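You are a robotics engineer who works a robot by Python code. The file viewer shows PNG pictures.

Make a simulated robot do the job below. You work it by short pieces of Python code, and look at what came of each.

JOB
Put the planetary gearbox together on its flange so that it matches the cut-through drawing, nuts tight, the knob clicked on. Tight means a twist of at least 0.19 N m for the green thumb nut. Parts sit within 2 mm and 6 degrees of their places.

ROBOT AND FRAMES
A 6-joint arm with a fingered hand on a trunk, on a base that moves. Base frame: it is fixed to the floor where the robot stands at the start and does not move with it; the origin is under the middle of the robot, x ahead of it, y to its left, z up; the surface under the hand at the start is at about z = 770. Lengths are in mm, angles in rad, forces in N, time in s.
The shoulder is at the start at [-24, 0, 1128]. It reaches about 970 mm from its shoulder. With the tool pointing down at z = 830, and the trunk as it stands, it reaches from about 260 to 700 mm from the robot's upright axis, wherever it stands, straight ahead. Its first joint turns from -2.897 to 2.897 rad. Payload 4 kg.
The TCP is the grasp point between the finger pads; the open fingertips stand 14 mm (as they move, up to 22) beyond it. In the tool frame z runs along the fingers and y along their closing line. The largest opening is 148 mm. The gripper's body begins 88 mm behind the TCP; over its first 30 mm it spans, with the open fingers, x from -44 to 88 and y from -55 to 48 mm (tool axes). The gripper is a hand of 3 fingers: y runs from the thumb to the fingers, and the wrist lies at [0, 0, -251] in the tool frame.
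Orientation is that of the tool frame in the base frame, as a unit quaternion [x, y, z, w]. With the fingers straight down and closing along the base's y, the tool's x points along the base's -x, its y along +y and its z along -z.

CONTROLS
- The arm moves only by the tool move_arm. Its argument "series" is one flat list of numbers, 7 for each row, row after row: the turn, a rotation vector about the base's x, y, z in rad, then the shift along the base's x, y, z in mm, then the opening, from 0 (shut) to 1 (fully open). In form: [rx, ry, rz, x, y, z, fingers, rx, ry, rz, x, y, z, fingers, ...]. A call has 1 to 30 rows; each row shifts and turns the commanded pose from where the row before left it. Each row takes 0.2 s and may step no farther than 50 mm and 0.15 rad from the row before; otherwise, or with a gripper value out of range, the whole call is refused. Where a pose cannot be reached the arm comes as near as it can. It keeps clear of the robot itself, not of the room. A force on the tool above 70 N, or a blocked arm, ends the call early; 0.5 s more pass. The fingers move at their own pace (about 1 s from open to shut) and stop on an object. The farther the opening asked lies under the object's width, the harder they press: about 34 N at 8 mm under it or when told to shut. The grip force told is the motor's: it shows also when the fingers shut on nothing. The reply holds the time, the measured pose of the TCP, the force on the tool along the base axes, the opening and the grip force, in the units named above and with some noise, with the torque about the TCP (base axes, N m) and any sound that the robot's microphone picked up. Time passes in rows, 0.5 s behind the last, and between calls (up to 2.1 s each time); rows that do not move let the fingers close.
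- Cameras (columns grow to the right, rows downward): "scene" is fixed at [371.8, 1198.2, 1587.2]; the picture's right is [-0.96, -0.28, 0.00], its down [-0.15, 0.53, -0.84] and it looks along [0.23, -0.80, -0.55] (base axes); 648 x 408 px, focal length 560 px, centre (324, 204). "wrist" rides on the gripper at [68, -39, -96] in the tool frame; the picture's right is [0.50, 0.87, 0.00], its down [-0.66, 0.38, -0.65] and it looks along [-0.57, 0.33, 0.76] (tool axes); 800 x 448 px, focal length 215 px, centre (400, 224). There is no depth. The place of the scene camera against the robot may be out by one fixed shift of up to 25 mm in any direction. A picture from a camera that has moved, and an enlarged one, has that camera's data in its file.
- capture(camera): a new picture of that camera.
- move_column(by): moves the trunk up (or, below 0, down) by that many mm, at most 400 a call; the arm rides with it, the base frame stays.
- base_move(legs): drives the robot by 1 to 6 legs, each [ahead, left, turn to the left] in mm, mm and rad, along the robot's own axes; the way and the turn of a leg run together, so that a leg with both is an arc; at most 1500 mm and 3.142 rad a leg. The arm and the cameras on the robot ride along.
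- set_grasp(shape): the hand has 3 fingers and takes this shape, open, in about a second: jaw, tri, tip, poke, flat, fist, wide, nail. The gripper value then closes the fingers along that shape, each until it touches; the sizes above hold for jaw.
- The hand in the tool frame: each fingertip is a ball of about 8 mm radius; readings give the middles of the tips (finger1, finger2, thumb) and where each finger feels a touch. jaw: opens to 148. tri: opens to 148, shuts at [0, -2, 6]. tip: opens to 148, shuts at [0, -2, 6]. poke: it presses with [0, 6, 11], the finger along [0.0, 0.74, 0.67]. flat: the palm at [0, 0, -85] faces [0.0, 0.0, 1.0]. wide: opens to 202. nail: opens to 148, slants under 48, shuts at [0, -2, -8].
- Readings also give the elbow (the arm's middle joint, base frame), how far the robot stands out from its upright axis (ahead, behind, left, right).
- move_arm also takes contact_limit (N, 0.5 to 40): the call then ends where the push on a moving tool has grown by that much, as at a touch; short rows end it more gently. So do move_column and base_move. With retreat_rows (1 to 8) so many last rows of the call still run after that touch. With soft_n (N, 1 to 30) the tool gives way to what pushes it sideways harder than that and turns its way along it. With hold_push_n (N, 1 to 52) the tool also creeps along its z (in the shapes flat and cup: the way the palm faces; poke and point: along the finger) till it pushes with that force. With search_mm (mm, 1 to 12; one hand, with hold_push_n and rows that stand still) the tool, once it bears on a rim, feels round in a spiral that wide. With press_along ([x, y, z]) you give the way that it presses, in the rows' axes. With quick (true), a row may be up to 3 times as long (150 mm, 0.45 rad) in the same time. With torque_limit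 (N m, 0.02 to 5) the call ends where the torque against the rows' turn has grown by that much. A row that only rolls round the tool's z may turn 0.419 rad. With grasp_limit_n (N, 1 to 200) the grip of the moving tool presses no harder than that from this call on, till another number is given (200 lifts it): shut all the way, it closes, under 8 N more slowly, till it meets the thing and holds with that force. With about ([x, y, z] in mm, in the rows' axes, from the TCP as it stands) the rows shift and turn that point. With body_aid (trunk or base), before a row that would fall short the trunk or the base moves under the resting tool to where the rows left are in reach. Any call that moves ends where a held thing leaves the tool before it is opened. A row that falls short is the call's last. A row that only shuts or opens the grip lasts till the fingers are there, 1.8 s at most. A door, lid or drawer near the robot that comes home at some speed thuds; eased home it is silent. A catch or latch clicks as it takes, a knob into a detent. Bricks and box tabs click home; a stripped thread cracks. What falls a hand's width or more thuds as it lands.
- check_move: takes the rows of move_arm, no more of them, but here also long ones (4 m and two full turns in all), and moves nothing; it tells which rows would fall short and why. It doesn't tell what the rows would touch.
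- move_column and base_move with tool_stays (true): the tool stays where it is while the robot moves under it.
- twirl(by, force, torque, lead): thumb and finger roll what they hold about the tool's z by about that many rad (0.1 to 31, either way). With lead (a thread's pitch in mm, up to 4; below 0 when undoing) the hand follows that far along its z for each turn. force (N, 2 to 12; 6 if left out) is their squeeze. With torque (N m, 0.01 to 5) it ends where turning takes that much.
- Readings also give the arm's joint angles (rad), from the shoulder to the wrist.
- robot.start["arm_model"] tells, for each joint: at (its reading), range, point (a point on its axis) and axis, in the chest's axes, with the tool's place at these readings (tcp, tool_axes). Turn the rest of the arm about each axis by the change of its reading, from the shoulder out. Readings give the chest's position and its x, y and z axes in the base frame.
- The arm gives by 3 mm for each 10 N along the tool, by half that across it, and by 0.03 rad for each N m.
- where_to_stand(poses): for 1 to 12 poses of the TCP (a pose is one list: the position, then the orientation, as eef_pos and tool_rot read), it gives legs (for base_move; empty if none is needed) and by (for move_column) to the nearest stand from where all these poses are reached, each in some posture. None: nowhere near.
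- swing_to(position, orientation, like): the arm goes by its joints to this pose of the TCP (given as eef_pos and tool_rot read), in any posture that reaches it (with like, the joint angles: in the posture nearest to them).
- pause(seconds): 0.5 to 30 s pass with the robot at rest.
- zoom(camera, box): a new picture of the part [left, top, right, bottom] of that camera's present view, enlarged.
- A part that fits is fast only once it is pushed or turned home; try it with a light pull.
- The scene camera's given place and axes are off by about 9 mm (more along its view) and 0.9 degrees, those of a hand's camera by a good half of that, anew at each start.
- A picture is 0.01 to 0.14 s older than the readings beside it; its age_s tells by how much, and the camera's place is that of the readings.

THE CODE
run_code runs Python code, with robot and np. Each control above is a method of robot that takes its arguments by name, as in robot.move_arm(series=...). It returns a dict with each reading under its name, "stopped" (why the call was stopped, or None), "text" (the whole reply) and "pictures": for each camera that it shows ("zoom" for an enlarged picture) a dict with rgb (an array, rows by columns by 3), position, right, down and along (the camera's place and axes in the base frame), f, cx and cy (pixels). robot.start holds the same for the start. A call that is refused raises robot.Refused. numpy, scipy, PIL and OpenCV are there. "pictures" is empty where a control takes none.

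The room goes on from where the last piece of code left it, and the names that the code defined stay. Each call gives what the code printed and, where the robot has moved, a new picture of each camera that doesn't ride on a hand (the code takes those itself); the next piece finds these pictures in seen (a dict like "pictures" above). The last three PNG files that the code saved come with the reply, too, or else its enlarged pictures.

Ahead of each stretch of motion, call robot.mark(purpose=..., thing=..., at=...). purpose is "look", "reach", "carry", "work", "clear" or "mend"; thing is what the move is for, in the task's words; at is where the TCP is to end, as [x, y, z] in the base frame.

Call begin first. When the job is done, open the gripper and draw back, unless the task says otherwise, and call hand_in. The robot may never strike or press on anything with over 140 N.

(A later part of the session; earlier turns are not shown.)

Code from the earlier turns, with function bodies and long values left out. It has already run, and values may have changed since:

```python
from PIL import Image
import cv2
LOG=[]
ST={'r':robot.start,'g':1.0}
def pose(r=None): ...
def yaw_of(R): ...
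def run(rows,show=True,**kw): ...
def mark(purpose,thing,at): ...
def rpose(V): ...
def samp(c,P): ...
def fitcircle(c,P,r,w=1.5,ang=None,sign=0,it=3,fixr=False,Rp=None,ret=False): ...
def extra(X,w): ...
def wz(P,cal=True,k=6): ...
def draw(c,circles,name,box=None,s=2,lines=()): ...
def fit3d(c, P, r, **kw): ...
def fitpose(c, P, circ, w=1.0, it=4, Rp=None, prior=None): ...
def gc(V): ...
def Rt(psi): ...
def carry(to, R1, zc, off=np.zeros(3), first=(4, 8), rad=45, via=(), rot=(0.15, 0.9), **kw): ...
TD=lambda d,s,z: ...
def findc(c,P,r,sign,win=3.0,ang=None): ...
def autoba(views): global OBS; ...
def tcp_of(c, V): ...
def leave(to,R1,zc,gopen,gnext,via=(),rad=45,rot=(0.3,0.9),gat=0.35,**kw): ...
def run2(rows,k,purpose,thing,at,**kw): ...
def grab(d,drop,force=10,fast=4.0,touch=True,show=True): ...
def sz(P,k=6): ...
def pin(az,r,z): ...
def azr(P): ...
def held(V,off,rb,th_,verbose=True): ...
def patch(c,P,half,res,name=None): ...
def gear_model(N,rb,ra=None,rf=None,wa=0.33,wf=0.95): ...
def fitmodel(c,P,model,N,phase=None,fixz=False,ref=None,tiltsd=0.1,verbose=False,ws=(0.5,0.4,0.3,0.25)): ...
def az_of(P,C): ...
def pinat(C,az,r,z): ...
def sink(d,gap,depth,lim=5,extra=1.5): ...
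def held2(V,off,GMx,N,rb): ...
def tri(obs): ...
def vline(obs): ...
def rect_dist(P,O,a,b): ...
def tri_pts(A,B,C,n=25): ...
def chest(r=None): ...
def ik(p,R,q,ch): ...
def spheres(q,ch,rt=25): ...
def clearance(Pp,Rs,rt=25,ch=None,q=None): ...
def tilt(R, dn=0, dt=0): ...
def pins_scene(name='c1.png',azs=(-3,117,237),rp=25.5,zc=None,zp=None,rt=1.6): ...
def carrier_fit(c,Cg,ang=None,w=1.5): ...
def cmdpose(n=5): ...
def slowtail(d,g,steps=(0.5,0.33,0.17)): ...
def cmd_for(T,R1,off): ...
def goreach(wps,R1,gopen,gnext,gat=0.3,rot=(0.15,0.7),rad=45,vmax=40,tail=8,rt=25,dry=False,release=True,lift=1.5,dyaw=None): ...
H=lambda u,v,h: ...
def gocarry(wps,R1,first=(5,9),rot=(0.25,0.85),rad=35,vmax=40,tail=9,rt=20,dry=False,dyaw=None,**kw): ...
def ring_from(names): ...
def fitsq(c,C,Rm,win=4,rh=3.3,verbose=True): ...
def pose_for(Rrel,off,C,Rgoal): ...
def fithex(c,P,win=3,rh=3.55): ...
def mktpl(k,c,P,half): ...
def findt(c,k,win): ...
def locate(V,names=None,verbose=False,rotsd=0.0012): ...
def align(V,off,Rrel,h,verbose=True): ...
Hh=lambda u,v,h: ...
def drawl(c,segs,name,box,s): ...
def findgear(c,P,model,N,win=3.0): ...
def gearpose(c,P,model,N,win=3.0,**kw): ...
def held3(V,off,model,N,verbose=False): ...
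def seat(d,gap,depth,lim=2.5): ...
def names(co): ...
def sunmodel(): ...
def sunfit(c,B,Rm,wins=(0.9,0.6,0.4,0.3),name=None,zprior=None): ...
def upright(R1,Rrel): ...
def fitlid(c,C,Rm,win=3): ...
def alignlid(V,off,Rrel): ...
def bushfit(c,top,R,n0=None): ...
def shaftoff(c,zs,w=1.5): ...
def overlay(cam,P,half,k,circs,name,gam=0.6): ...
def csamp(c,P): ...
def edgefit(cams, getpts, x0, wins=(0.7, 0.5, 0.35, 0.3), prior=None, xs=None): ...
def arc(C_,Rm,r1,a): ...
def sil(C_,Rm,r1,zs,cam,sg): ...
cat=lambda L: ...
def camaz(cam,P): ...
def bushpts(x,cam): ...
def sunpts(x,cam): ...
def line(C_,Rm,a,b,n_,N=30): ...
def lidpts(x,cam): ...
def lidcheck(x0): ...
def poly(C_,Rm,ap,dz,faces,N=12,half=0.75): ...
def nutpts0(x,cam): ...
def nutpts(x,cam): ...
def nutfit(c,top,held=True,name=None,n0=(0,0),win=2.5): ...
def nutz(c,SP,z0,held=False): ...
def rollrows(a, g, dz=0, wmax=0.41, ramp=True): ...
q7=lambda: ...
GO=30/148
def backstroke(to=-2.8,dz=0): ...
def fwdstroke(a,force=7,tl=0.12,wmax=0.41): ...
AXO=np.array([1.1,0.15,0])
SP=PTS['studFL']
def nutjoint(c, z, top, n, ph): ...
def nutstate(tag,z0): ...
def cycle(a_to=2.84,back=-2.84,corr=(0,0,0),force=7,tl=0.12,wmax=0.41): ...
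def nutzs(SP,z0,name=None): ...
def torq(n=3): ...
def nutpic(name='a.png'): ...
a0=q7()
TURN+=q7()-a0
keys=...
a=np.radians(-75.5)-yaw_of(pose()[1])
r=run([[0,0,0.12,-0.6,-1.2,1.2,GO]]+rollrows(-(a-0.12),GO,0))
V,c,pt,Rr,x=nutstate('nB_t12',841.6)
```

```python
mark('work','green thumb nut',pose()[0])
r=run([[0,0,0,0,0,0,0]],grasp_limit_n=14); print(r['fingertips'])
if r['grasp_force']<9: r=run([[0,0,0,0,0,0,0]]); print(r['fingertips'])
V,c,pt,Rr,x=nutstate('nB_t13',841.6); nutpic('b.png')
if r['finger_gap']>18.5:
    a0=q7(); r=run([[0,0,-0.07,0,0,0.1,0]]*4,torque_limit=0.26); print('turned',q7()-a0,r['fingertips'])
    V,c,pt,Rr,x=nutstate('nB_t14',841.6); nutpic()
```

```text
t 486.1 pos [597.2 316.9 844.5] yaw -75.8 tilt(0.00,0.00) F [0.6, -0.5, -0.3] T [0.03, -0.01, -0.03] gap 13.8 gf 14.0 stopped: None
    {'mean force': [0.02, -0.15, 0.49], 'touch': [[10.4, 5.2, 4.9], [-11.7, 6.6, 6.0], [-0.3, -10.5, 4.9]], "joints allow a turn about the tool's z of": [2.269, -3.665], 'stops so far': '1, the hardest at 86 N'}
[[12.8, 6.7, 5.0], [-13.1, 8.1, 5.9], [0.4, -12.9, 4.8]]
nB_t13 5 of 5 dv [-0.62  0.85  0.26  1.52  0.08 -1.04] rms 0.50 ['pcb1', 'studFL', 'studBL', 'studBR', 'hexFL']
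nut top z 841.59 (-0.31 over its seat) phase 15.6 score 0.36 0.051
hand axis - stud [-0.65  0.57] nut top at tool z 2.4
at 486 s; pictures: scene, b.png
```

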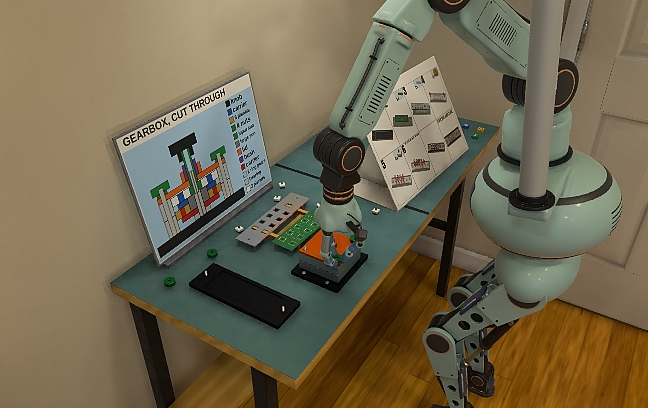

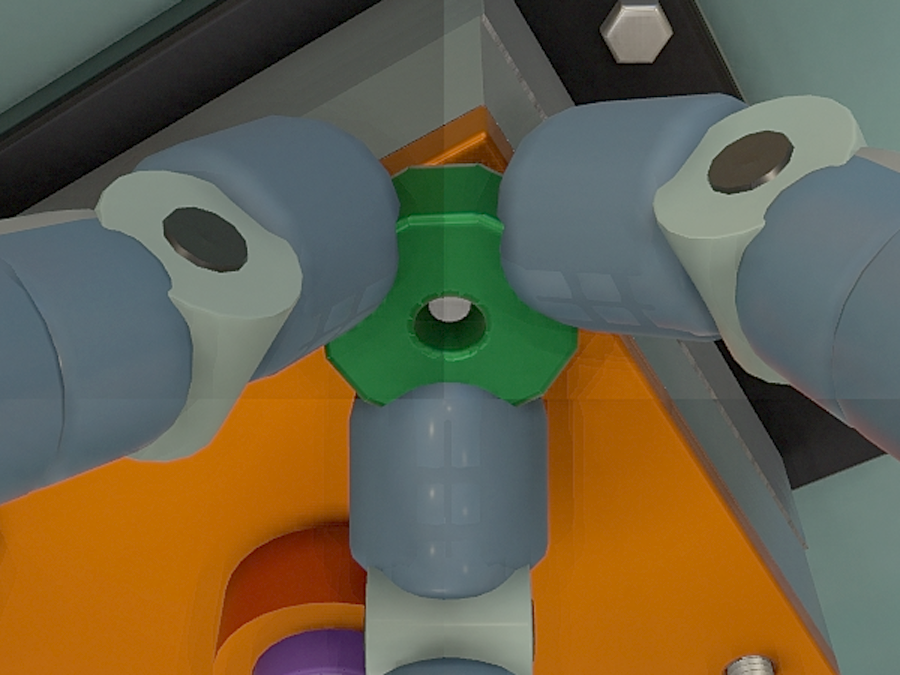

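```python
for i in range(3):
    a0=q7(); t0_=ST['r']['wrist_torque'][2] if i else 0
    r=run([[0,0,-0.065,0,0,0,0]]*4,torque_limit=max(0.08,0.28-t0_)); print('turned',q7()-a0,r['fingertips'])
    V,c,pt,Rr,x=nutstate('nB_t%d'%(14+i),841.6); nutpic('abc'[i]+'.png')
    if r['stopped'] or r['wrist_torque'][2]>0.24 or (i and r['wrist_torque'][2]<t0_-0.04) or pt[2]-x[0]>3.8: break
```

```text
t 487.4 pos [595.8 316.1 844.8] yaw -90.5 tilt(-0.08,0.08) F [-0.8, -0.5, 0.8] T [0.01, -0.01, 0.13] gap 13.6 gf 14.1 stopped: None
    {'touch': [[12.6, 3.8, 6.3], [-8.9, 7.8, 4.6], [-0.2, -12.3, 4.8]], "joints allow a turn about the tool's z of": [1.92, -4.014], 'stops so far': '1, the hardest at 86 N'}
turned 0.251 [[13.6, 4.4, 6.1], [-9.8, 9.9, 6.1], [0.4, -12.9, 4.8]]
nB_t14 7 of 7 dv [-1.27 -0.77 -0.43  0.44  0.51 -0.73] rms 0.70 ['pcb1', 'pcb2', 'pcb3', 'pcb5', 'pcb6', 'studBL', 'hexFL']
nut top z 841.76 (-0.14 over its seat) phase 13.7 score 0.35 0.053
hand axis - stud [-0.46 -0.62] nut top at tool z 1.9
t 488.7 pos [596.5 316.7 843.6] yaw -105.5 tilt(-0.09,-0.07) F [-0.9, 2.2, 0.0] T [-0.02, 0.0, 0.09] gap 12.9 gf 14.0 stopped: None
    {'touch': [[11.3, 1.6, 5.2], [-7.4, 9.6, 5.1], [-0.2, -12.6, 5.5]], "joints allow a turn about the tool's z of": [1.745, -4.189], 'stops so far': '1, the hardest at 86 N'}
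turned 0.264 [[13.2, 2.6, 4.6], [-9.3, 12.4, 5.1], [0.4, -12.9, 4.8]]
nB_t15 7 of 7 dv [ 0.19 -0.18  1.46  1.79 -0.41 -0.67] rms 0.98 ['pcb4', 'pcb5', 'pcb6', 'pcb7', 'panelL', 'studBR', 'hexFL']
nut top z 841.86 (-0.04 over its seat) phase 15.4 score 0.31 0.054
hand axis - stud [0.06 1.09] nut top at tool z 2.5
t 490.3 pos [599.3 318.4 844.3] yaw -120.4 tilt(0.04,0.16) F [5.7, 6.4, 1.3] T [0.05, -0.02, -0.08] gap 11.4 gf 13.9 stopped: None
    {'touch': [[9.1, 1.2, 3.5], [-7.2, 10.9, 5.8], [-0.2, -11.5, 6.6]], "joints allow a turn about the tool's z of": [1.396, -4.538], 'stops so far': '1, the hardest at 86 N'}
turned 0.2570000000000001 [[10.9, 2.1, 3.5], [-7.0, 13.2, 4.8], [-0.2, -13.4, 5.7]]
nB_t16 4 of 4 dv [ 0.45 -1.21  2.86  0.53 -0.23 -0.36] rms 0.41 ['panelL', 'studBR', 'hexFL', 'hexBL']
nut top z 841.90 (-0.00 over its seat) phase 12.3 score 0.26 0.054
hand axis - stud [2.23 2.9 ] nut top at tool z 2.5
at 490 s; pictures: scene, a.png, b.png, c.png
```

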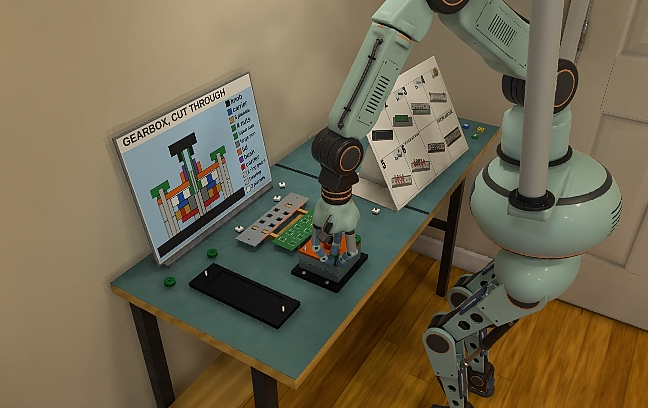

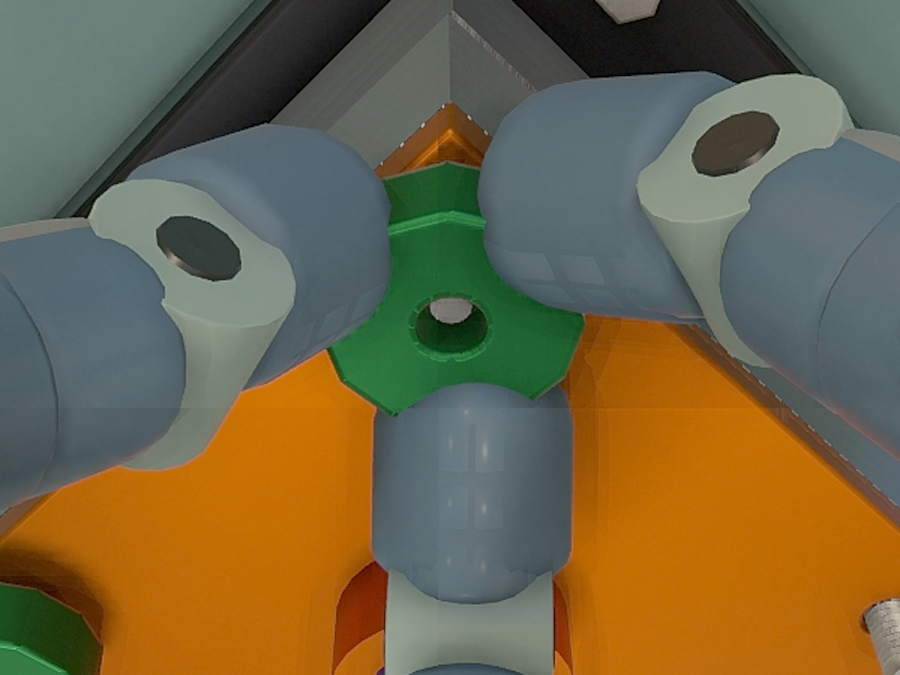

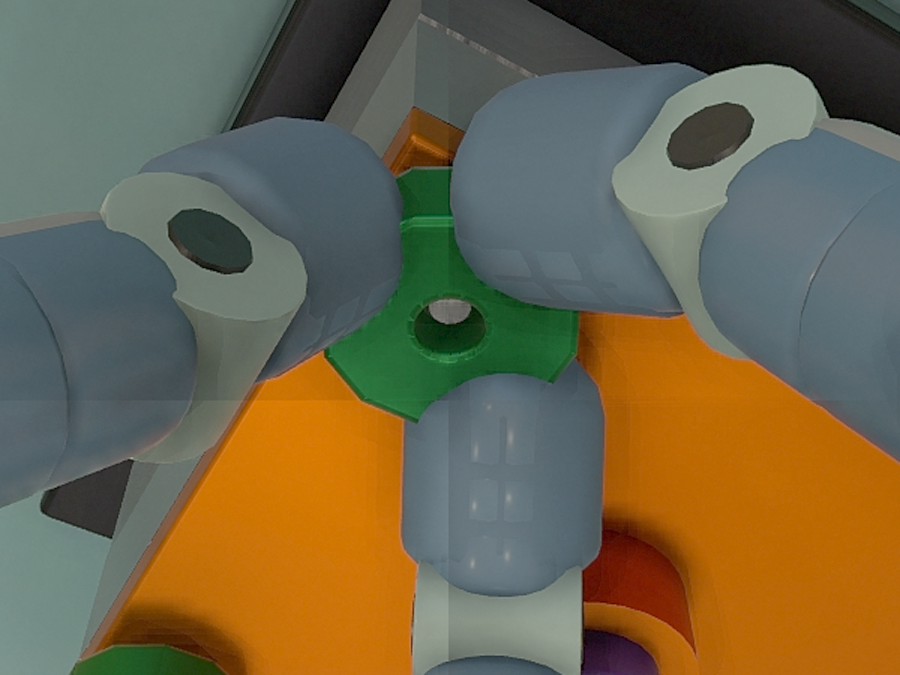

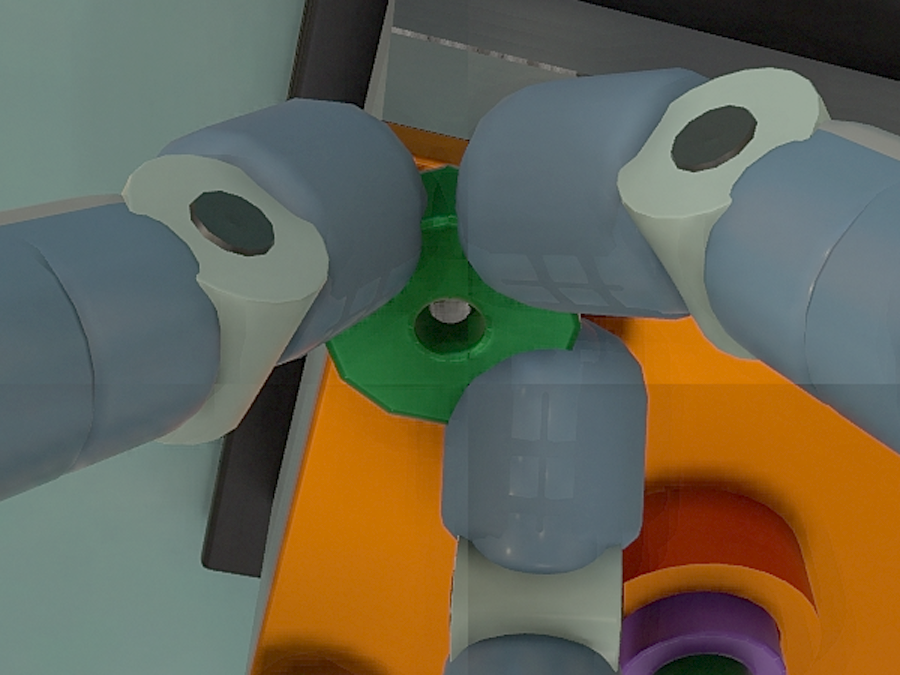

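```python
for L in LOG:
    if (372<L['time']<408 or L['time']>464) and L['grasp_force']>2:
        p_,R_=pose(L); ft=np.array(L['fingertips']); F=R_.T@np.array(L.get('mean force',L['contact_force']))
        tc=L.get('touch'); 
        print(L['time'],'yaw %.0f'%np.degrees(yaw_of(R_)),'ang',np.round(np.degrees(np.arctan2(ft[:,1],ft[:,0]))-[30,150,-90]),'r',np.round(np.hypot(ft[:,0],ft[:,1]),1),'z',ft[:,2],'Ftool',np.round(F,1),'Tz',L['wrist_torque'][2],'gf',L['grasp_force'])
print(set((L['shape'] for L in LOG)))
print([ (L['time'],L['shape']) for i,L in enumerate(LOG) if i==0 or LOG[i-1]['shape']!=L['shape']])
p,R=pose(); z=sz(p+[0,0,50],3); Image.fromarray(z['rgb']).resize((1296,816),Image.BICUBIC).save('a.png')
Image.fromarray((255*(cv2.resize(V['rgb'],(1600,896),interpolation=cv2.INTER_AREA)/255.)**0.6).astype(np.uint8)).save('b.png')
```

```text
372.4 yaw 123 ang [ 1.  2. -1.] r [18.3 18.7 17.2] z [5.9 5.3 5.6] Ftool [ 0.1  0.1 -0.3] Tz 0.03 gf 9.4
377.6 yaw -162 ang [-11. -10.   0.] r [14.9 15.1 14.9] z [4.2 5.5 4.9] Ftool [1.1 1.  0.1] Tz 0.13 gf 8.9
381.4 yaw 163 ang [  22. -298.    3.] r [17.2  9.6  9.9] z [5.3 0.5 3.2] Ftool [ -1.2  -0.2 -16.3] Tz 0.16 gf 15.7
381.9 yaw 163 ang [  22. -297.    3.] r [17.2  9.4  9.9] z [ 5.3 -1.   3.2] Ftool [ -1.1  -0.6 -15.7] Tz 0.17 gf 15.4
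401.5 yaw -105 ang [-1. -3. -0.] r [14.2 14.8 13.4] z [5.8 4.9 5.9] Ftool [-0.4 -0.3 -2.5] Tz 0.03 gf 10.1
403.3 yaw -137 ang [-23. -24.  -0.] r [14.3 15.  13.4] z [5.2 4.6 5.9] Ftool [ 1.6 -1.7  0.7] Tz 0.16 gf 11.2
405.0 yaw -154 ang [-8. -9. -4.] r [15.8 13.9 13.8] z [5.3 5.  6.5] Ftool [ 1.9 -4.3  0.8] Tz 0.23 gf 12.9
405.5 yaw -154 ang [-8. -9. -4.] r [15.8 13.9 13.8] z [5.3 5.  6.5] Ftool [ 1.9 -4.6  0.7] Tz 0.28 gf 13.1
406.0 yaw -154 ang [-8. -9. -4.] r [15.8 13.9 13.8] z [5.3 5.  6.5] Ftool [ 2.2 -4.4  0.9] Tz 0.31 gf 13.3
464.2 yaw -173 ang [-1. -0. -0.] r [14.2 14.8 15.5] z [4.7 5.  4.7] Ftool [-0.7  0.7  2.5] Tz 0.04 gf 11.4
468.8 yaw -16 ang [-3.  2. -1.] r [17.1 18.3 16.5] z [4.8 5.5 4.6] Ftool [ 0.2  0.2 -0.1] Tz 0.0 gf 12.7
471.4 yaw -67 ang [-5.  1. -1.] r [18.1 17.1 16.5] z [6.8 4.7 4.6] Ftool [ 2.  -0.6  0.3] Tz 0.11 gf 12.4
474.1 yaw -92 ang [-8. 10. -3.] r [18.1 18.5 16.5] z [6.6 5.2 5.2] Ftool [ 3.5 -3.4 -0.5] Tz 0.16 gf 11.8
475.8 yaw -114 ang [19. -6. -3.] r [15.7 14.3 16.5] z [4.2 3.5 5.2] Ftool [-2.6  1.7 -0.6] Tz 0.07 gf 12.2
476.8 yaw -114 ang [15. -6. -3.] r [15.4 14.3 16.5] z [4.  3.5 5.2] Ftool [-2.6  3.  -0.3] Tz 0.0 gf 12.6
478.5 yaw -137 ang [-17.  -7.  -3.] r [15.4 14.9 16.5] z [5.  5.2 5.2] Ftool [0.4 2.3 0.3] Tz 0.02 gf 12.4
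480.8 yaw -161 ang [-20.  21.  -0.] r [14.3 15.5 12.4] z [3.9 5.7 2.7] Ftool [-0.4 -5.4 -0.1] Tz 0.06 gf 12.8
486.1 yaw -76 ang [-2. -2.  2.] r [14.4 15.4 12.9] z [5.  5.9 4.8] Ftool [-0.2 -0.  -0.5] Tz -0.03 gf 14.0
487.4 yaw -90 ang [-12. -15.   2.] r [14.3 13.9 12.9] z [6.1 6.1 4.8] Ftool [-0.5 -0.8 -0.8] Tz 0.13 gf 14.1
488.7 yaw -106 ang [-19. -23.   2.] r [13.5 15.5 12.9] z [4.6 5.1 4.8] Ftool [ 1.9 -1.5 -0. ] Tz 0.09 gf 14.0
490.3 yaw -120 ang [-19. -32.  -1.] r [11.1 14.9 13.4] z [3.5 4.8 5.7] Ftool [ 8.4  1.7 -1.3] Tz -0.08 gf 13.9
{'tip', 'nail'}
[(0.9, 'tip'), (17.8, 'nail'), (36.7, 'tip')]
at 490 s; pictures: a.png, b.png
```

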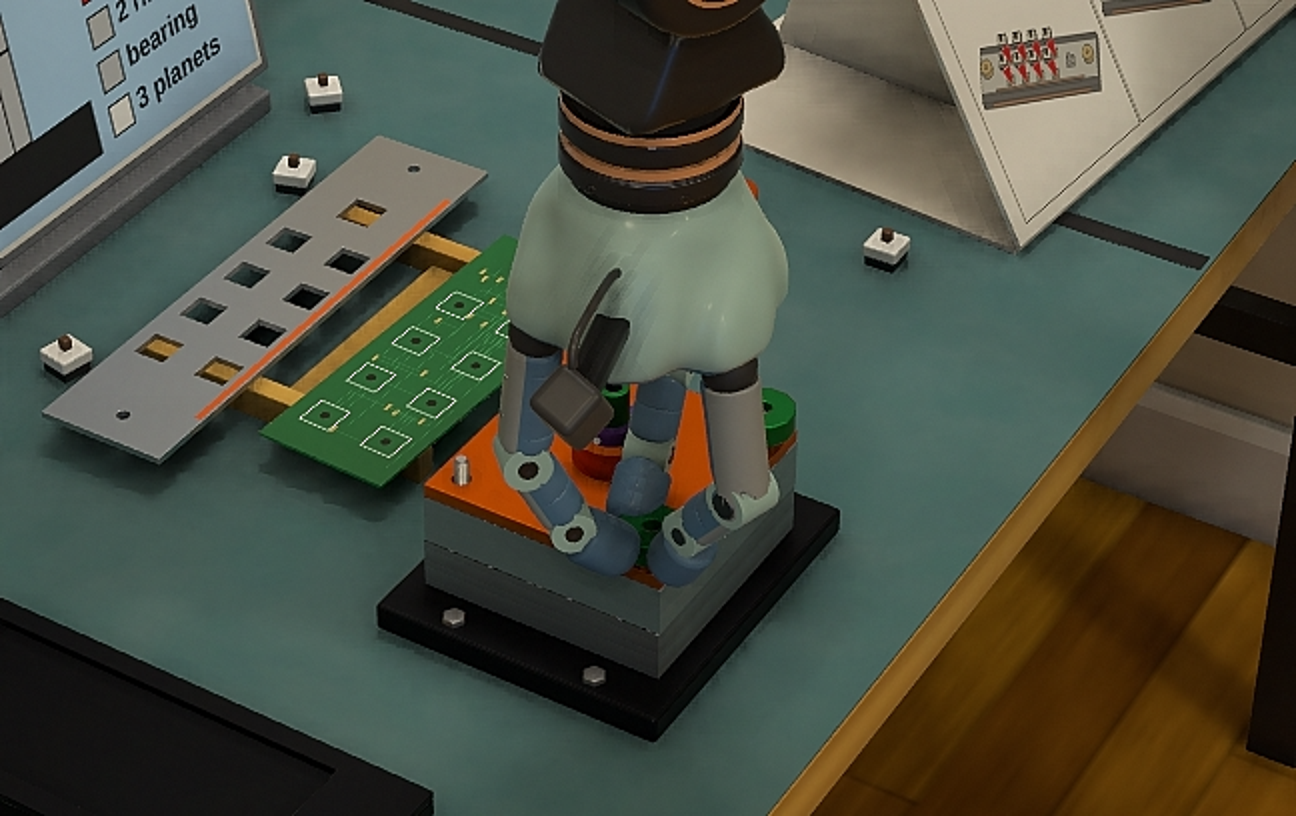

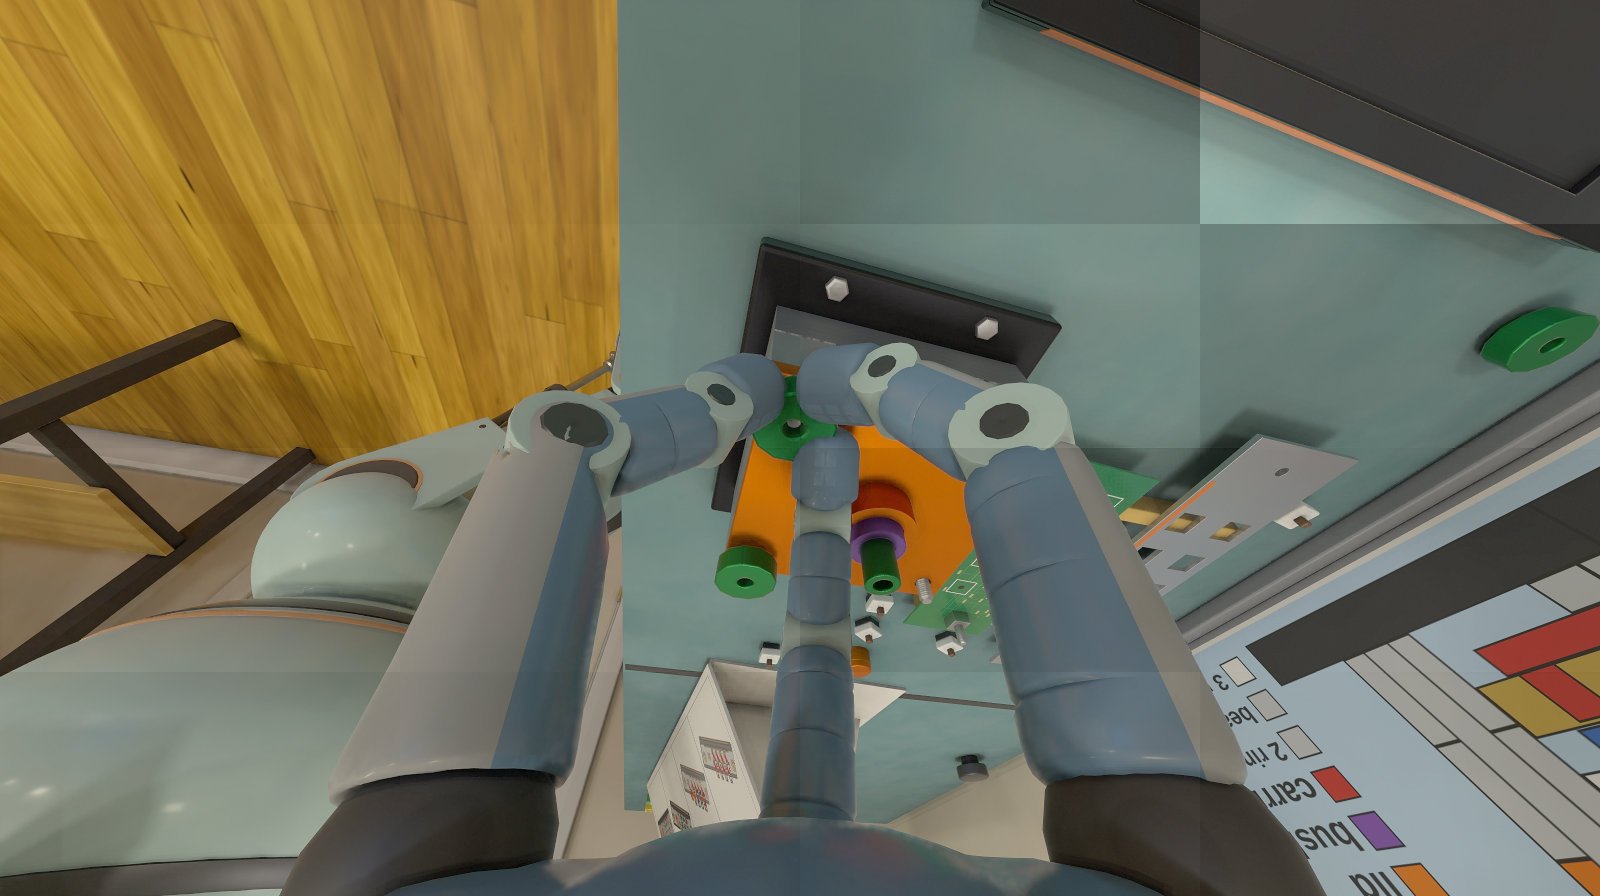

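```python
for L in LOG:
    if L['grasp_force']>2 and L['time']>60:
        p_,R_=pose(L); ft=np.array(L['fingertips']); tc=L.get('touch')
        try: tr=np.round(np.mean([np.hypot(t_[0],t_[1]) for t_ in tc]),1)
        except Exception: tr=None
        print(L['time'],np.round(p_).astype(int),'z %.1f'%p_[2],'r %.1f'%np.hypot(ft[:,0],ft[:,1]).mean(),'touch r',tr,'gf',L['grasp_force'],'Fz',L['contact_force'][2],'Tz',L['wrist_torque'][2])
```

```text
60.8 [619 292 816] z 816.3 r 15.7 touch r 9.8 gf 10.0 Fz 1.3 Tz 0.01
62.1 [622 292 816] z 815.5 r 15.7 touch r 10.0 gf 10.1 Fz 1.6 Tz -0.03
63.4 [620 294 819] z 819.0 r 15.4 touch r 10.2 gf 9.9 Fz -0.2 Tz 0.0
64.8 [619 295 810] z 809.9 r 15.4 touch r 9.9 gf 9.8 Fz -0.7 Tz -0.01
65.4 [622 294 810] z 809.7 r 15.4 touch r 10.0 gf 9.9 Fz 0.5 Tz 0.03
73.3 [ 709 -119  787] z 787.1 r 16.4 touch r 12.2 gf 8.2 Fz 5.2 Tz 0.01
74.1 [ 708 -118  792] z 792.4 r 15.7 touch r 10.2 gf 10.0 Fz -0.4 Tz -0.03
77.7 [604 251 819] z 818.6 r 16.0 touch r 9.9 gf 10.0 Fz 0.6 Tz 0.0
78.7 [606 250 818] z 817.7 r 15.8 touch r 10.1 gf 10.6 Fz -0.4 Tz 0.02
80.4 [604 252 809] z 809.1 r 15.8 touch r 9.5 gf 10.4 Fz 0.4 Tz -0.01
89.4 [ 881 -100  785] z 784.8 r 15.3 touch r 10.0 gf 10.5 Fz 0.8 Tz -0.03
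94.5 [649 257 822] z 821.8 r 15.4 touch r 10.6 gf 10.3 Fz -0.1 Tz -0.03
95.4 [649 257 820] z 820.0 r 15.5 touch r 10.1 gf 9.7 Fz -0.9 Tz -0.04
97.1 [650 256 810] z 810.1 r 15.4 touch r 9.2 gf 10.1 Fz -0.9 Tz 0.01
105.4 [ 691 -237  788] z 787.9 r 19.5 touch r 14.0 gf 14.4 Fz -0.2 Tz 0.0
110.5 [626 267 857] z 857.1 r 19.1 touch r 13.9 gf 13.8 Fz -0.8 Tz -0.01
113.4 [623 267 813] z 813.3 r 19.3 touch r 14.1 gf 13.8 Fz -1.5 Tz 0.02
121.7 [578 106 789] z 789.1 r 61.6 touch r 57.0 gf 25.1 Fz 0.5 Tz 0.01
122.6 [578 106 798] z 798.4 r 57.5 touch r 53.2 gf 24.8 Fz -3.0 Tz 0.02
125.7 [621 265 861] z 860.9 r 58.4 touch r 53.6 gf 25.3 Fz -2.7 Tz 0.01
126.8 [622 267 857] z 857.4 r 58.4 touch r 53.6 gf 25.1 Fz -3.3 Tz -0.02
128.9 [621 267 843] z 842.7 r 58.4 touch r 53.5 gf 24.8 Fz -1.6 Tz 0.02
132.5 [619 267 802] z 801.5 r 58.3 touch r 53.6 gf 25.2 Fz -1.7 Tz 0.01
140.0 [749 303 788] z 788.3 r 32.0 touch r 27.8 gf 9.0 Fz 2.6 Tz 0.04
140.8 [750 303 794] z 794.2 r 31.2 touch r 27.0 gf 10.2 Fz -0.4 Tz -0.01
143.9 [624 268 832] z 832.4 r 31.1 touch r 26.6 gf 10.0 Fz -0.3 Tz 0.0
145.4 [624 266 829] z 828.7 r 31.1 touch r 26.9 gf 9.8 Fz 0.0 Tz -0.01
146.8 [626 266 823] z 822.9 r 30.3 touch r 27.9 gf 10.5 Fz 1.1 Tz 0.02
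154.6 [701   6 786] z 785.6 r 18.0 touch r 13.0 gf 9.7 Fz 0.2 Tz 0.0
158.1 [607 251 838] z 838.3 r 18.0 touch r 13.2 gf 10.0 Fz -0.4 Tz -0.02
159.9 [608 252 827] z 827.0 r 16.3 touch r 12.5 gf 10.3 Fz 0.2 Tz 0.04
167.5 [841 -68 786] z 785.6 r 19.2 touch r 13.6 gf 5.6 Fz 1.6 Tz 0.01
171.8 [623 289 840] z 839.6 r 17.7 touch r 12.5 gf 9.7 Fz -0.2 Tz 0.01
173.5 [623 292 835] z 835.1 r 18.4 touch r 12.5 gf 10.6 Fz 1.2 Tz 0.0
175.3 [621 290 827] z 827.0 r 18.4 touch r 12.9 gf 9.9 Fz -0.3 Tz 0.03
184.3 [ 738 -277  784] z 783.9 r 18.1 touch r 13.2 gf 9.9 Fz 0.3 Tz -0.02
189.1 [648 262 837] z 837.2 r 18.4 touch r 12.6 gf 10.2 Fz -0.9 Tz -0.02
190.7 [646 259 828] z 827.8 r 17.8 touch r 13.1 gf 10.0 Fz 0.3 Tz 0.0
197.1 [ 626 -459  840] z 839.9 r 19.0 touch r 12.8 gf 9.7 Fz -0.1 Tz -0.01
202.3 [645 258 840] z 839.6 r 18.5 touch r 12.9 gf 9.8 Fz 0.1 Tz 0.02
203.9 [645 261 829] z 829.0 r 18.5 touch r 13.2 gf 10.0 Fz -0.2 Tz -0.02
212.5 [ 626 -460  809] z 809.4 r 11.3 touch r 5.9 gf 12.4 Fz -0.2 Tz -0.01
218.4 [625 271 878] z 878.5 r 10.8 touch r 5.8 gf 12.2 Fz -0.3 Tz 0.01
221.8 [624 269 852] z 852.5 r 10.8 touch r 5.4 gf 12.1 Fz 0.0 Tz 0.0
230.4 [ 784 -161  789] z 788.8 r 59.3 touch r 54.4 gf 25.0 Fz 0.6 Tz -0.03
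231.4 [ 784 -160  801] z 800.6 r 59.3 touch r 54.8 gf 25.0 Fz -2.5 Tz 0.02
235.8 [625 269 861] z 861.0 r 58.8 touch r 54.2 gf 24.7 Fz -3.6 Tz 0.0
238.0 [627 269 844] z 843.5 r 58.7 touch r 54.1 gf 25.5 Fz -2.0 Tz -0.01
239.4 [627 270 844] z 843.5 r 58.7 touch r 54.4 gf 25.0 Fz -1.6 Tz 0.0
241.1 [625 270 843] z 842.9 r 58.7 touch r 54.2 gf 25.2 Fz -1.6 Tz 0.02
243.8 [625 271 844] z 843.6 r 58.6 touch r 54.4 gf 25.1 Fz -0.4 Tz 0.0
246.9 [627 271 836] z 835.6 r 58.3 touch r 53.9 gf 24.9 Fz -3.0 Tz 0.01
248.8 [625 272 823] z 823.2 r 53.7 touch r 52.4 gf 25.1 Fz -1.6 Tz 0.07
259.9 [ 716 -380  791] z 791.3 r 20.7 touch r 15.0 gf 10.1 Fz 0.1 Tz -0.03
261.0 [ 716 -380  801] z 801.4 r 20.0 touch r 15.1 gf 15.1 Fz -1.4 Tz 0.0
266.4 [623 264 886] z 885.5 r 20.0 touch r 14.6 gf 15.3 Fz -1.0 Tz 0.01
267.2 [624 266 883] z 883.1 r 20.0 touch r 14.7 gf 15.4 Fz -0.8 Tz -0.01
271.0 [625 267 844] z 843.6 r 19.6 touch r 14.9 gf 14.9 Fz 1.0 Tz -0.04
278.1 [836 304 791] z 790.9 r 14.9 touch r 9.4 gf 12.0 Fz -0.2 Tz 0.02
281.4 [623 267 884] z 883.9 r 15.1 touch r 9.5 gf 12.3 Fz -0.4 Tz 0.01
282.9 [623 266 881] z 880.9 r 15.2 touch r 9.7 gf 12.1 Fz 0.7 Tz 0.01
284.8 [622 267 881] z 881.4 r 15.2 touch r 10.0 gf 11.9 Fz 0.9 Tz -0.02
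286.9 [622 266 881] z 881.1 r 15.2 touch r 9.5 gf 12.1 Fz 1.3 Tz -0.03
289.0 [622 265 880] z 880.5 r 14.7 touch r 9.3 gf 12.2 Fz 1.7 Tz 0.01
291.5 [621 268 881] z 881.0 r 14.7 touch r 9.6 gf 12.1 Fz 1.7 Tz 0.03
293.4 [622 268 877] z 877.0 r 14.9 touch r 9.9 gf 12.2 Fz -0.1 Tz 0.03
295.7 [623 266 856] z 856.4 r 14.8 touch r 9.6 gf 12.0 Fz 0.1 Tz 0.0
310.0 [603 410 785] z 785.4 r 18.1 touch r 12.3 gf 7.2 Fz 0.0 Tz -0.02
313.7 [577 238 856] z 855.7 r 18.1 touch r 11.8 gf 6.7 Fz 0.1 Tz 0.0
315.4 [574 238 849] z 848.7 r 17.7 touch r 12.4 gf 8.0 Fz -0.6 Tz 0.01
346.0 [576 239 846] z 845.9 r 18.0 touch r 12.1 gf 6.9 Fz 0.1 Tz -0.01
349.5 [576 239 846] z 846.1 r 18.0 touch r 12.1 gf 4.9 Fz 0.7 Tz 0.04
355.0 [577 240 846] z 846.3 r 18.3 touch r 12.2 gf 4.8 Fz 0.5 Tz 0.0
358.5 [577 239 845] z 845.1 r 18.1 touch r 12.9 gf 4.6 Fz -0.8 Tz 0.0
363.6 [576 240 844] z 844.1 r 18.3 touch r 12.3 gf 5.4 Fz 0.2 Tz 0.0
367.0 [575 239 843] z 842.6 r 15.2 touch r 12.6 gf 5.8 Fz 0.8 Tz 0.02
372.4 [576 240 844] z 843.9 r 18.1 touch r 12.8 gf 9.4 Fz -0.6 Tz 0.03
377.6 [577 240 845] z 845.4 r 15.0 touch r 11.9 gf 8.9 Fz -0.1 Tz 0.13
381.4 [576 240 851] z 851.0 r 12.2 touch r None gf 15.7 Fz 16.3 Tz 0.16
381.9 [576 241 851] z 850.9 r 12.2 touch r None gf 15.4 Fz 16.1 Tz 0.17
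401.5 [574 239 842] z 842.5 r 14.1 touch r 12.5 gf 10.1 Fz 0.4 Tz 0.03
403.3 [576 239 844] z 844.2 r 14.2 touch r 11.8 gf 11.2 Fz -0.7 Tz 0.16
405.0 [576 239 844] z 844.4 r 14.5 touch r 12.6 gf 12.9 Fz -0.8 Tz 0.23
405.5 [574 239 844] z 844.4 r 14.5 touch r 12.2 gf 13.1 Fz -0.2 Tz 0.28
406.0 [574 239 844] z 844.3 r 14.5 touch r 11.6 gf 13.3 Fz 0.3 Tz 0.31
416.7 [636 512 785] z 785.4 r 17.1 touch r 12.9 gf 10.1 Fz -0.3 Tz -0.01
419.8 [601 318 864] z 863.7 r 17.1 touch r 12.0 gf 10.4 Fz 0.6 Tz 0.0
421.9 [598 314 850] z 849.7 r 17.5 touch r 12.1 gf 10.2 Fz -0.3 Tz 0.01
424.8 [598 316 846] z 846.4 r 17.3 touch r 12.6 gf 10.1 Fz 1.7 Tz -0.02
431.1 [597 316 848] z 847.7 r 18.5 touch r 12.4 gf 4.8 Fz -0.2 Tz 0.0
434.8 [597 314 845] z 844.8 r 18.1 touch r 12.4 gf 5.2 Fz 1.8 Tz 0.05
439.9 [597 314 844] z 844.3 r 17.1 touch r 12.4 gf 4.5 Fz 0.9 Tz 0.03
443.6 [598 316 843] z 843.1 r 14.7 touch r None gf 5.4 Fz 21.0 Tz 0.0
444.2 [598 315 843] z 843.0 r 15.0 touch r 11.9 gf 5.1 Fz 1.2 Tz 0.02
449.6 [597 316 846] z 846.0 r 18.2 touch r 11.9 gf 4.9 Fz 0.5 Tz -0.02
453.3 [596 316 845] z 844.8 r 17.6 touch r 11.9 gf 5.3 Fz 0.8 Tz 0.04
458.7 [598 316 845] z 844.6 r 16.7 touch r 12.1 gf 10.4 Fz -0.7 Tz 0.03
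464.2 [596 317 844] z 844.3 r 14.8 touch r 12.3 gf 11.4 Fz -2.5 Tz 0.04
468.8 [596 316 845] z 845.2 r 17.3 touch r 11.7 gf 12.7 Fz -0.5 Tz 0.0
471.4 [597 316 845] z 845.4 r 17.2 touch r 12.4 gf 12.4 Fz -0.3 Tz 0.11
474.1 [595 315 844] z 844.1 r 17.7 touch r 11.7 gf 11.8 Fz 0.5 Tz 0.16
475.8 [596 314 843] z 843.0 r 15.5 touch r 12.2 gf 12.2 Fz 0.6 Tz 0.07
476.8 [597 313 843] z 843.1 r 15.4 touch r 11.1 gf 12.6 Fz 0.3 Tz 0.0
478.5 [597 316 842] z 841.9 r 15.6 touch r 12.2 gf 12.4 Fz -0.3 Tz 0.02
480.8 [596 318 844] z 843.5 r 14.1 touch r 11.3 gf 12.8 Fz 0.1 Tz 0.06
486.1 [597 317 844] z 844.5 r 14.3 touch r 11.9 gf 14.0 Fz -0.3 Tz -0.03
487.4 [596 316 845] z 844.8 r 13.7 touch r 12.4 gf 14.1 Fz 0.8 Tz 0.13
488.7 [596 317 844] z 843.6 r 14.0 touch r 12.0 gf 14.0 Fz 0.0 Tz 0.09
490.3 [599 318 844] z 844.3 r 13.1 touch r 11.2 gf 13.9 Fz 1.3 Tz -0.08
at 490 s; pictures: none, as the robot has not moved
```

```python
mark('mend','green thumb nut',[596.8,315.5,845.6])
r=run([[0,0,0,0,0,0,GO]])
cp=cmdpose(7); print(cp); a=np.radians(-135.5)-yaw_of(pose()[1]); dd=np.array([596.8,315.5,845.6])-cp
r=run([[0,0,a/2,*(dd/2),GO]]*2)
V,c,pt,Rr,x=nutstate('nB_t17',841.7); print('rel phase %.1f'%((np.degrees(x[1])-camaz(c,SP)+15)%30-15)); nutpic('b.png')
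ax=np.linalg.norm((pt+Rr@AXO-SP)[:2])
if 2.9<pt[2]-841.75<4.2 and ax<1.6:
    mark('work','green thumb nut',pose()[0])
    r=run([[0,0,0,0,0,0,0]],grasp_limit_n=12); print(r['fingertips'])
    V,c,pt,Rr,x=nutstate('nB_t18',841.7); nutpic()
```

```text
t 492.7 pos [599.1 319.5 844.2] yaw -120.6 tilt(0.23,0.53) F [-0.5, 0.0, 0.0] T [-0.02, 0.02, 0.0] gap 28.7 gf 0.0 stopped: None
    {'mean force': [0.55, 0.38, -0.16], "joints allow a turn about the tool's z of": [1.396, -4.363], 'stops so far': '1, the hardest at 86 N'}
[595.31 315.44 844.84]
t 493.6 pos [597.8 316.3 845.5] yaw -135.6 tilt(-0.21,-0.09) F [-0.3, 0.2, 0.1] T [0.0, 0.01, 0.01] gap 28.7 gf 0.0 stopped: None
    {"joints allow a turn about the tool's z of": [1.222, -4.712], 'stops so far': '1, the hardest at 86 N'}
nB_t17 6 of 6 dv [-1.66 -1.98 -2.51 -0.95 -0.92 -0.48] rms 0.38 ['pcb1', 'panelL', 'studFL', 'studBR', 'hexFL', 'hexBL']
nut top z 842.05 (0.15 over its seat) phase 13.7 score 0.49 0.06
hand axis - stud [ 1.95 -0.13] nut top at tool z 3.5
rel phase 0.9
at 494 s; pictures: scene, b.png
```

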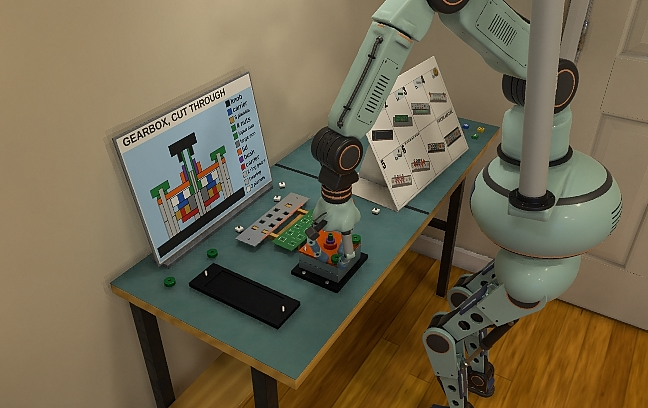

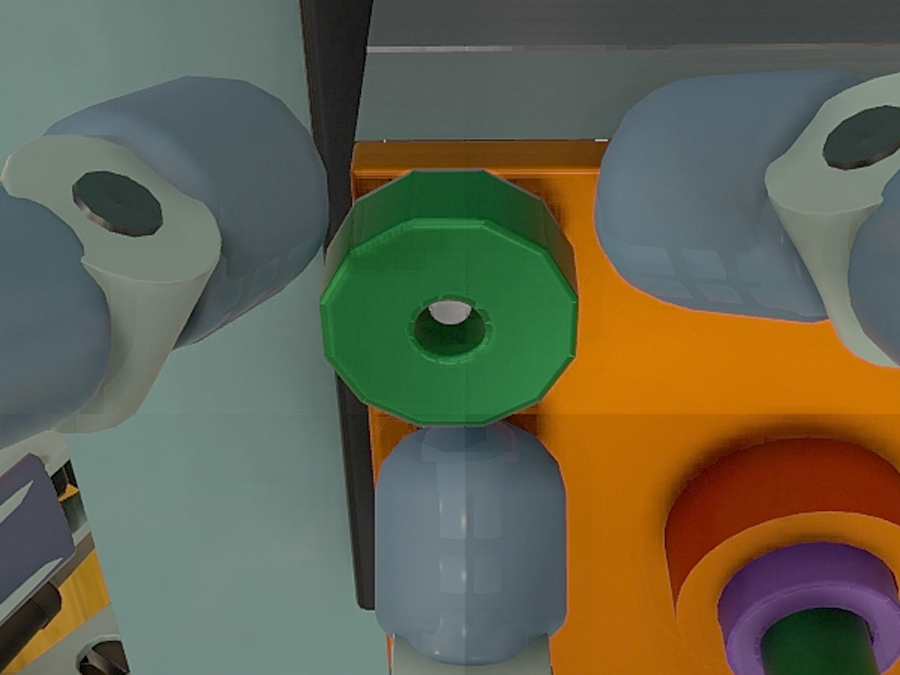

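```python
mark('work','green thumb nut',pose()[0]+[-1.6,0.1,-0.2])
r=run([[0,0,0,-1.6,0.1,-0.15,GO]])
V,c,pt,Rr,x=nutstate('nB_t18',841.7)
ax=np.linalg.norm((pt+Rr@AXO-SP)[:2])
if 2.8<pt[2]-841.75<4.3 and ax<1.6:
    r=run([[0,0,0,0,0,0,0]],grasp_limit_n=12); print(r['fingertips'])
    V,c,pt,Rr,x=nutstate('nB_t19',841.7)
nutpic()
```

```text
t 494.0 pos [596.6 316.3 845.6] yaw -135.4 tilt(-0.21,-0.09) F [0.1, -0.4, -0.1] T [0.03, -0.01, 0.0] gap 28.7 gf 0.0 stopped: None
    {"joints allow a turn about the tool's z of": [1.222, -4.712], 'stops so far': '1, the hardest at 86 N'}
nB_t18 7 of 7 dv [-0.28  0.03  2.13  0.05  0.16 -0.46] rms 0.42 ['pcb1', 'pcb3', 'panelL', 'studFL', 'studBR', 'hexFL', 'hexBL']
nut top z 842.01 (0.11 over its seat) phase 13.6 score 0.49 0.051
hand axis - stud [0.45 0.33] nut top at tool z 3.8
t 495.2 pos [597.6 316.9 845.1] yaw -135.4 tilt(-0.21,-0.09) F [-0.6, 0.9, -0.2] T [0.01, 0.0, 0.01] gap 20.2 gf 11.8 stopped: None
    {'mean force': [-0.13, 0.23, 0.17], 'touch': [[9.6, 6.0, 5.1], [-11.0, 5.9, 5.8], [-0.4, -12.0, 6.2]], "joints allow a turn about the tool's z of": [1.222, -4.712], 'stops so far': '1, the hardest at 86 N'}
[[14.5, 8.6, 5.0], [-15.1, 9.5, 5.5], [-0.2, -16.3, 6.6]]
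nB_t19 6 of 6 dv [ 0.19 -0.47  1.67  1.01 -0.66 -0.19] rms 0.32 ['pcb1', 'pcb2', 'pcb3', 'panelL', 'hexFL', 'hexBL']
nut top z 842.17 (0.27 over its seat) phase 14.3 score 0.45 0.034
hand axis - stud [0.34 0.4 ] nut top at tool z 3.6
at 495 s; pictures: scene, a.png
```

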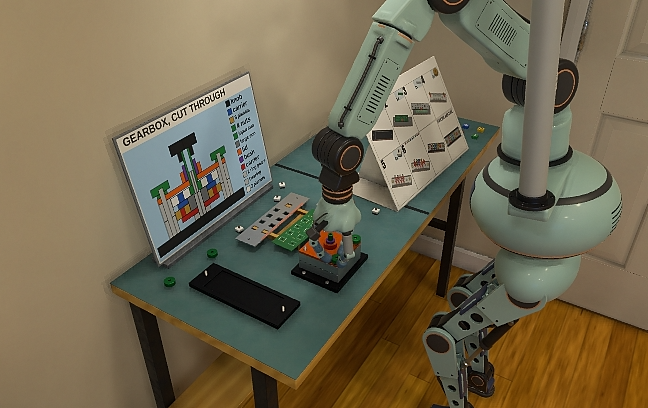

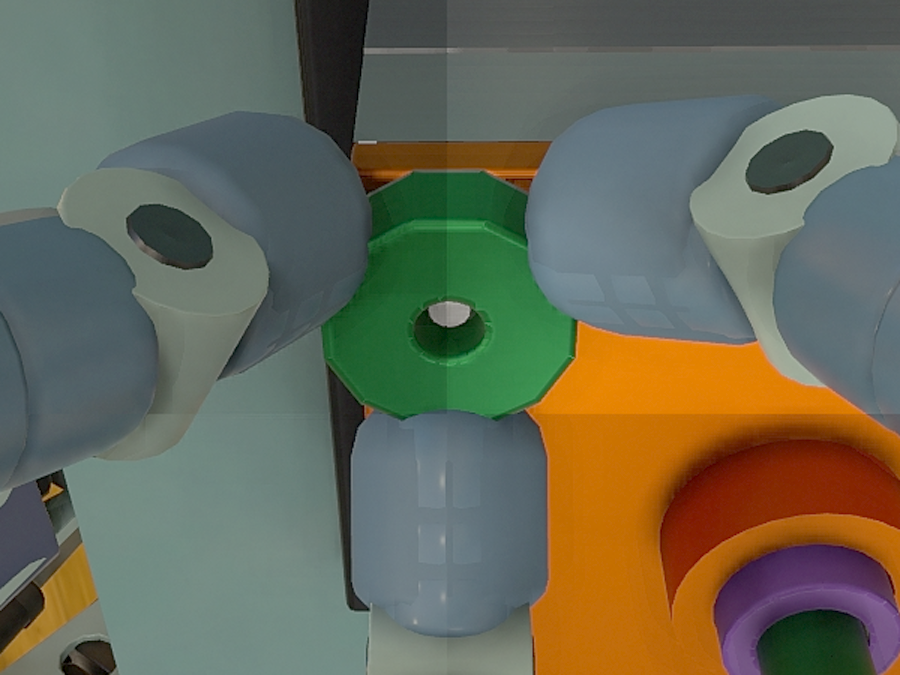

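```python
def lag(r): 
    ft=np.array(r['fingertips']); return 'lag',np.round((np.degrees(np.arctan2(ft[:,1],ft[:,0]))-[30,150,-90]+180)%360-180),'r',np.round(np.hypot(ft[:,0],ft[:,1]),1),'z',ft[:,2]
def tighten(n=3,tag='nB_u',st=0.05,t0_=0):
    global V,c,pt,Rr,x,r
    for i in range(n):
        a0=q7()
        r=run([[0,0,-st,0,0,0,0]]*4,torque_limit=max(0.08,0.29-t0_)); print('turned %.2f'%(q7()-a0),*lag(r))
        V,c,pt,Rr,x=nutstate(tag+str(i),841.7); nutpic('abc'[i%3]+'.png'); t1=r['wrist_torque'][2]
        if r['stopped'] or t1>0.24 or t1<t0_-0.05 or pt[2]-841.75>4.8 or r['finger_gap']<18: break
        t0_=t1
tighten(3)
```

```text
t 496.3 pos [596.1 317.3 844.5] yaw -146.5 tilt(-0.22,-0.07) F [0.5, -0.1, 0.4] T [0.03, 0.0, 0.16] gap 20.3 gf 12.0 stopped: None
    {'touch': [[11.9, 4.6, 5.2], [-9.8, 6.7, 5.0], [0.6, -12.0, 5.6]], "joints allow a turn about the tool's z of": [1.047, -4.887], 'stops so far': '1, the hardest at 86 N'}
turned 0.19 lag [-5. -6. -1.] r [18.7 17.4 16.3] z [5.  5.1 6.6]
nB_u0 9 of 10 dv [ 0.01  0.11  1.81  1.33 -0.76 -0.83] rms 0.45 ['pcb1', 'pcb2', 'pcb3', 'pcb4', 'pcb5', 'pcb7', 'studBL', 'hexFL', 'hexBL']
nut top z 841.56 (-0.34 over its seat) phase 14.3 score 0.45 0.065
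hand axis - stud [-0.35 -0.02] nut top at tool z 3.1
t 497.9 pos [596.4 317.1 844.2] yaw -157.9 tilt(0.09,0.13) F [1.3, 5.4, 0.7] T [0.02, -0.02, 0.2] gap 20.1 gf 12.0 stopped: None
    {'touch': [[11.3, 6.6, 4.9], [-13.0, 2.9, 5.4], [-0.9, -11.3, 5.7]], "joints allow a turn about the tool's z of": [0.873, -5.061], 'stops so far': '1, the hardest at 86 N'}
turned 0.21 lag [-10.  13.   1.] r [17.2 17.5 15.6] z [5.  4.5 6. ]
nB_u1 9 of 10 dv [-0.31 -0.79 -0.32  0.14  0.52 -1.01] rms 0.40 ['pcb1', 'pcb2', 'pcb3', 'pcb4', 'pcb5', 'pcb7', 'studBL', 'hexFL', 'hexBL']
nut top z 841.80 (-0.10 over its seat) phase 19.0 score 0.42 0.069
hand axis - stud [0.12 0.92] nut top at tool z 3.0
t 499.2 pos [596.3 316.7 844.5] yaw -169.3 tilt(0.25,-0.21) F [-1.7, 2.3, 0.1] T [-0.02, 0.01, 0.15] gap 20.0 gf 11.8 stopped: None
    {'touch': [[9.9, 8.5, 4.7], [-11.2, 5.1, 5.0], [-0.9, -11.8, 6.0]], "joints allow a turn about the tool's z of": [0.524, -5.236], 'stops so far': '1, the hardest at 86 N'}
turned 0.21 lag [13.  3. -1.] r [18.5 18.1 16.6] z [5.3 5.3 6.1]
nB_u2 11 of 12 dv [-2.42 -0.36  1.24 -0.28 -1.26  0.35] rms 0.44 ['pcb1', 'pcb2', 'pcb3', 'pcb4', 'pcb5', 'pcb7', 'panelR', 'studBL', 'studBR', 'hexFL', 'hexBL']
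nut top z 841.78 (-0.12 over its seat) phase 11.8 score 0.44 0.069
hand axis - stud [-0.03  0.54] nut top at tool z 3.5
at 499 s; pictures: scene, a.png, b.png, c.png
```

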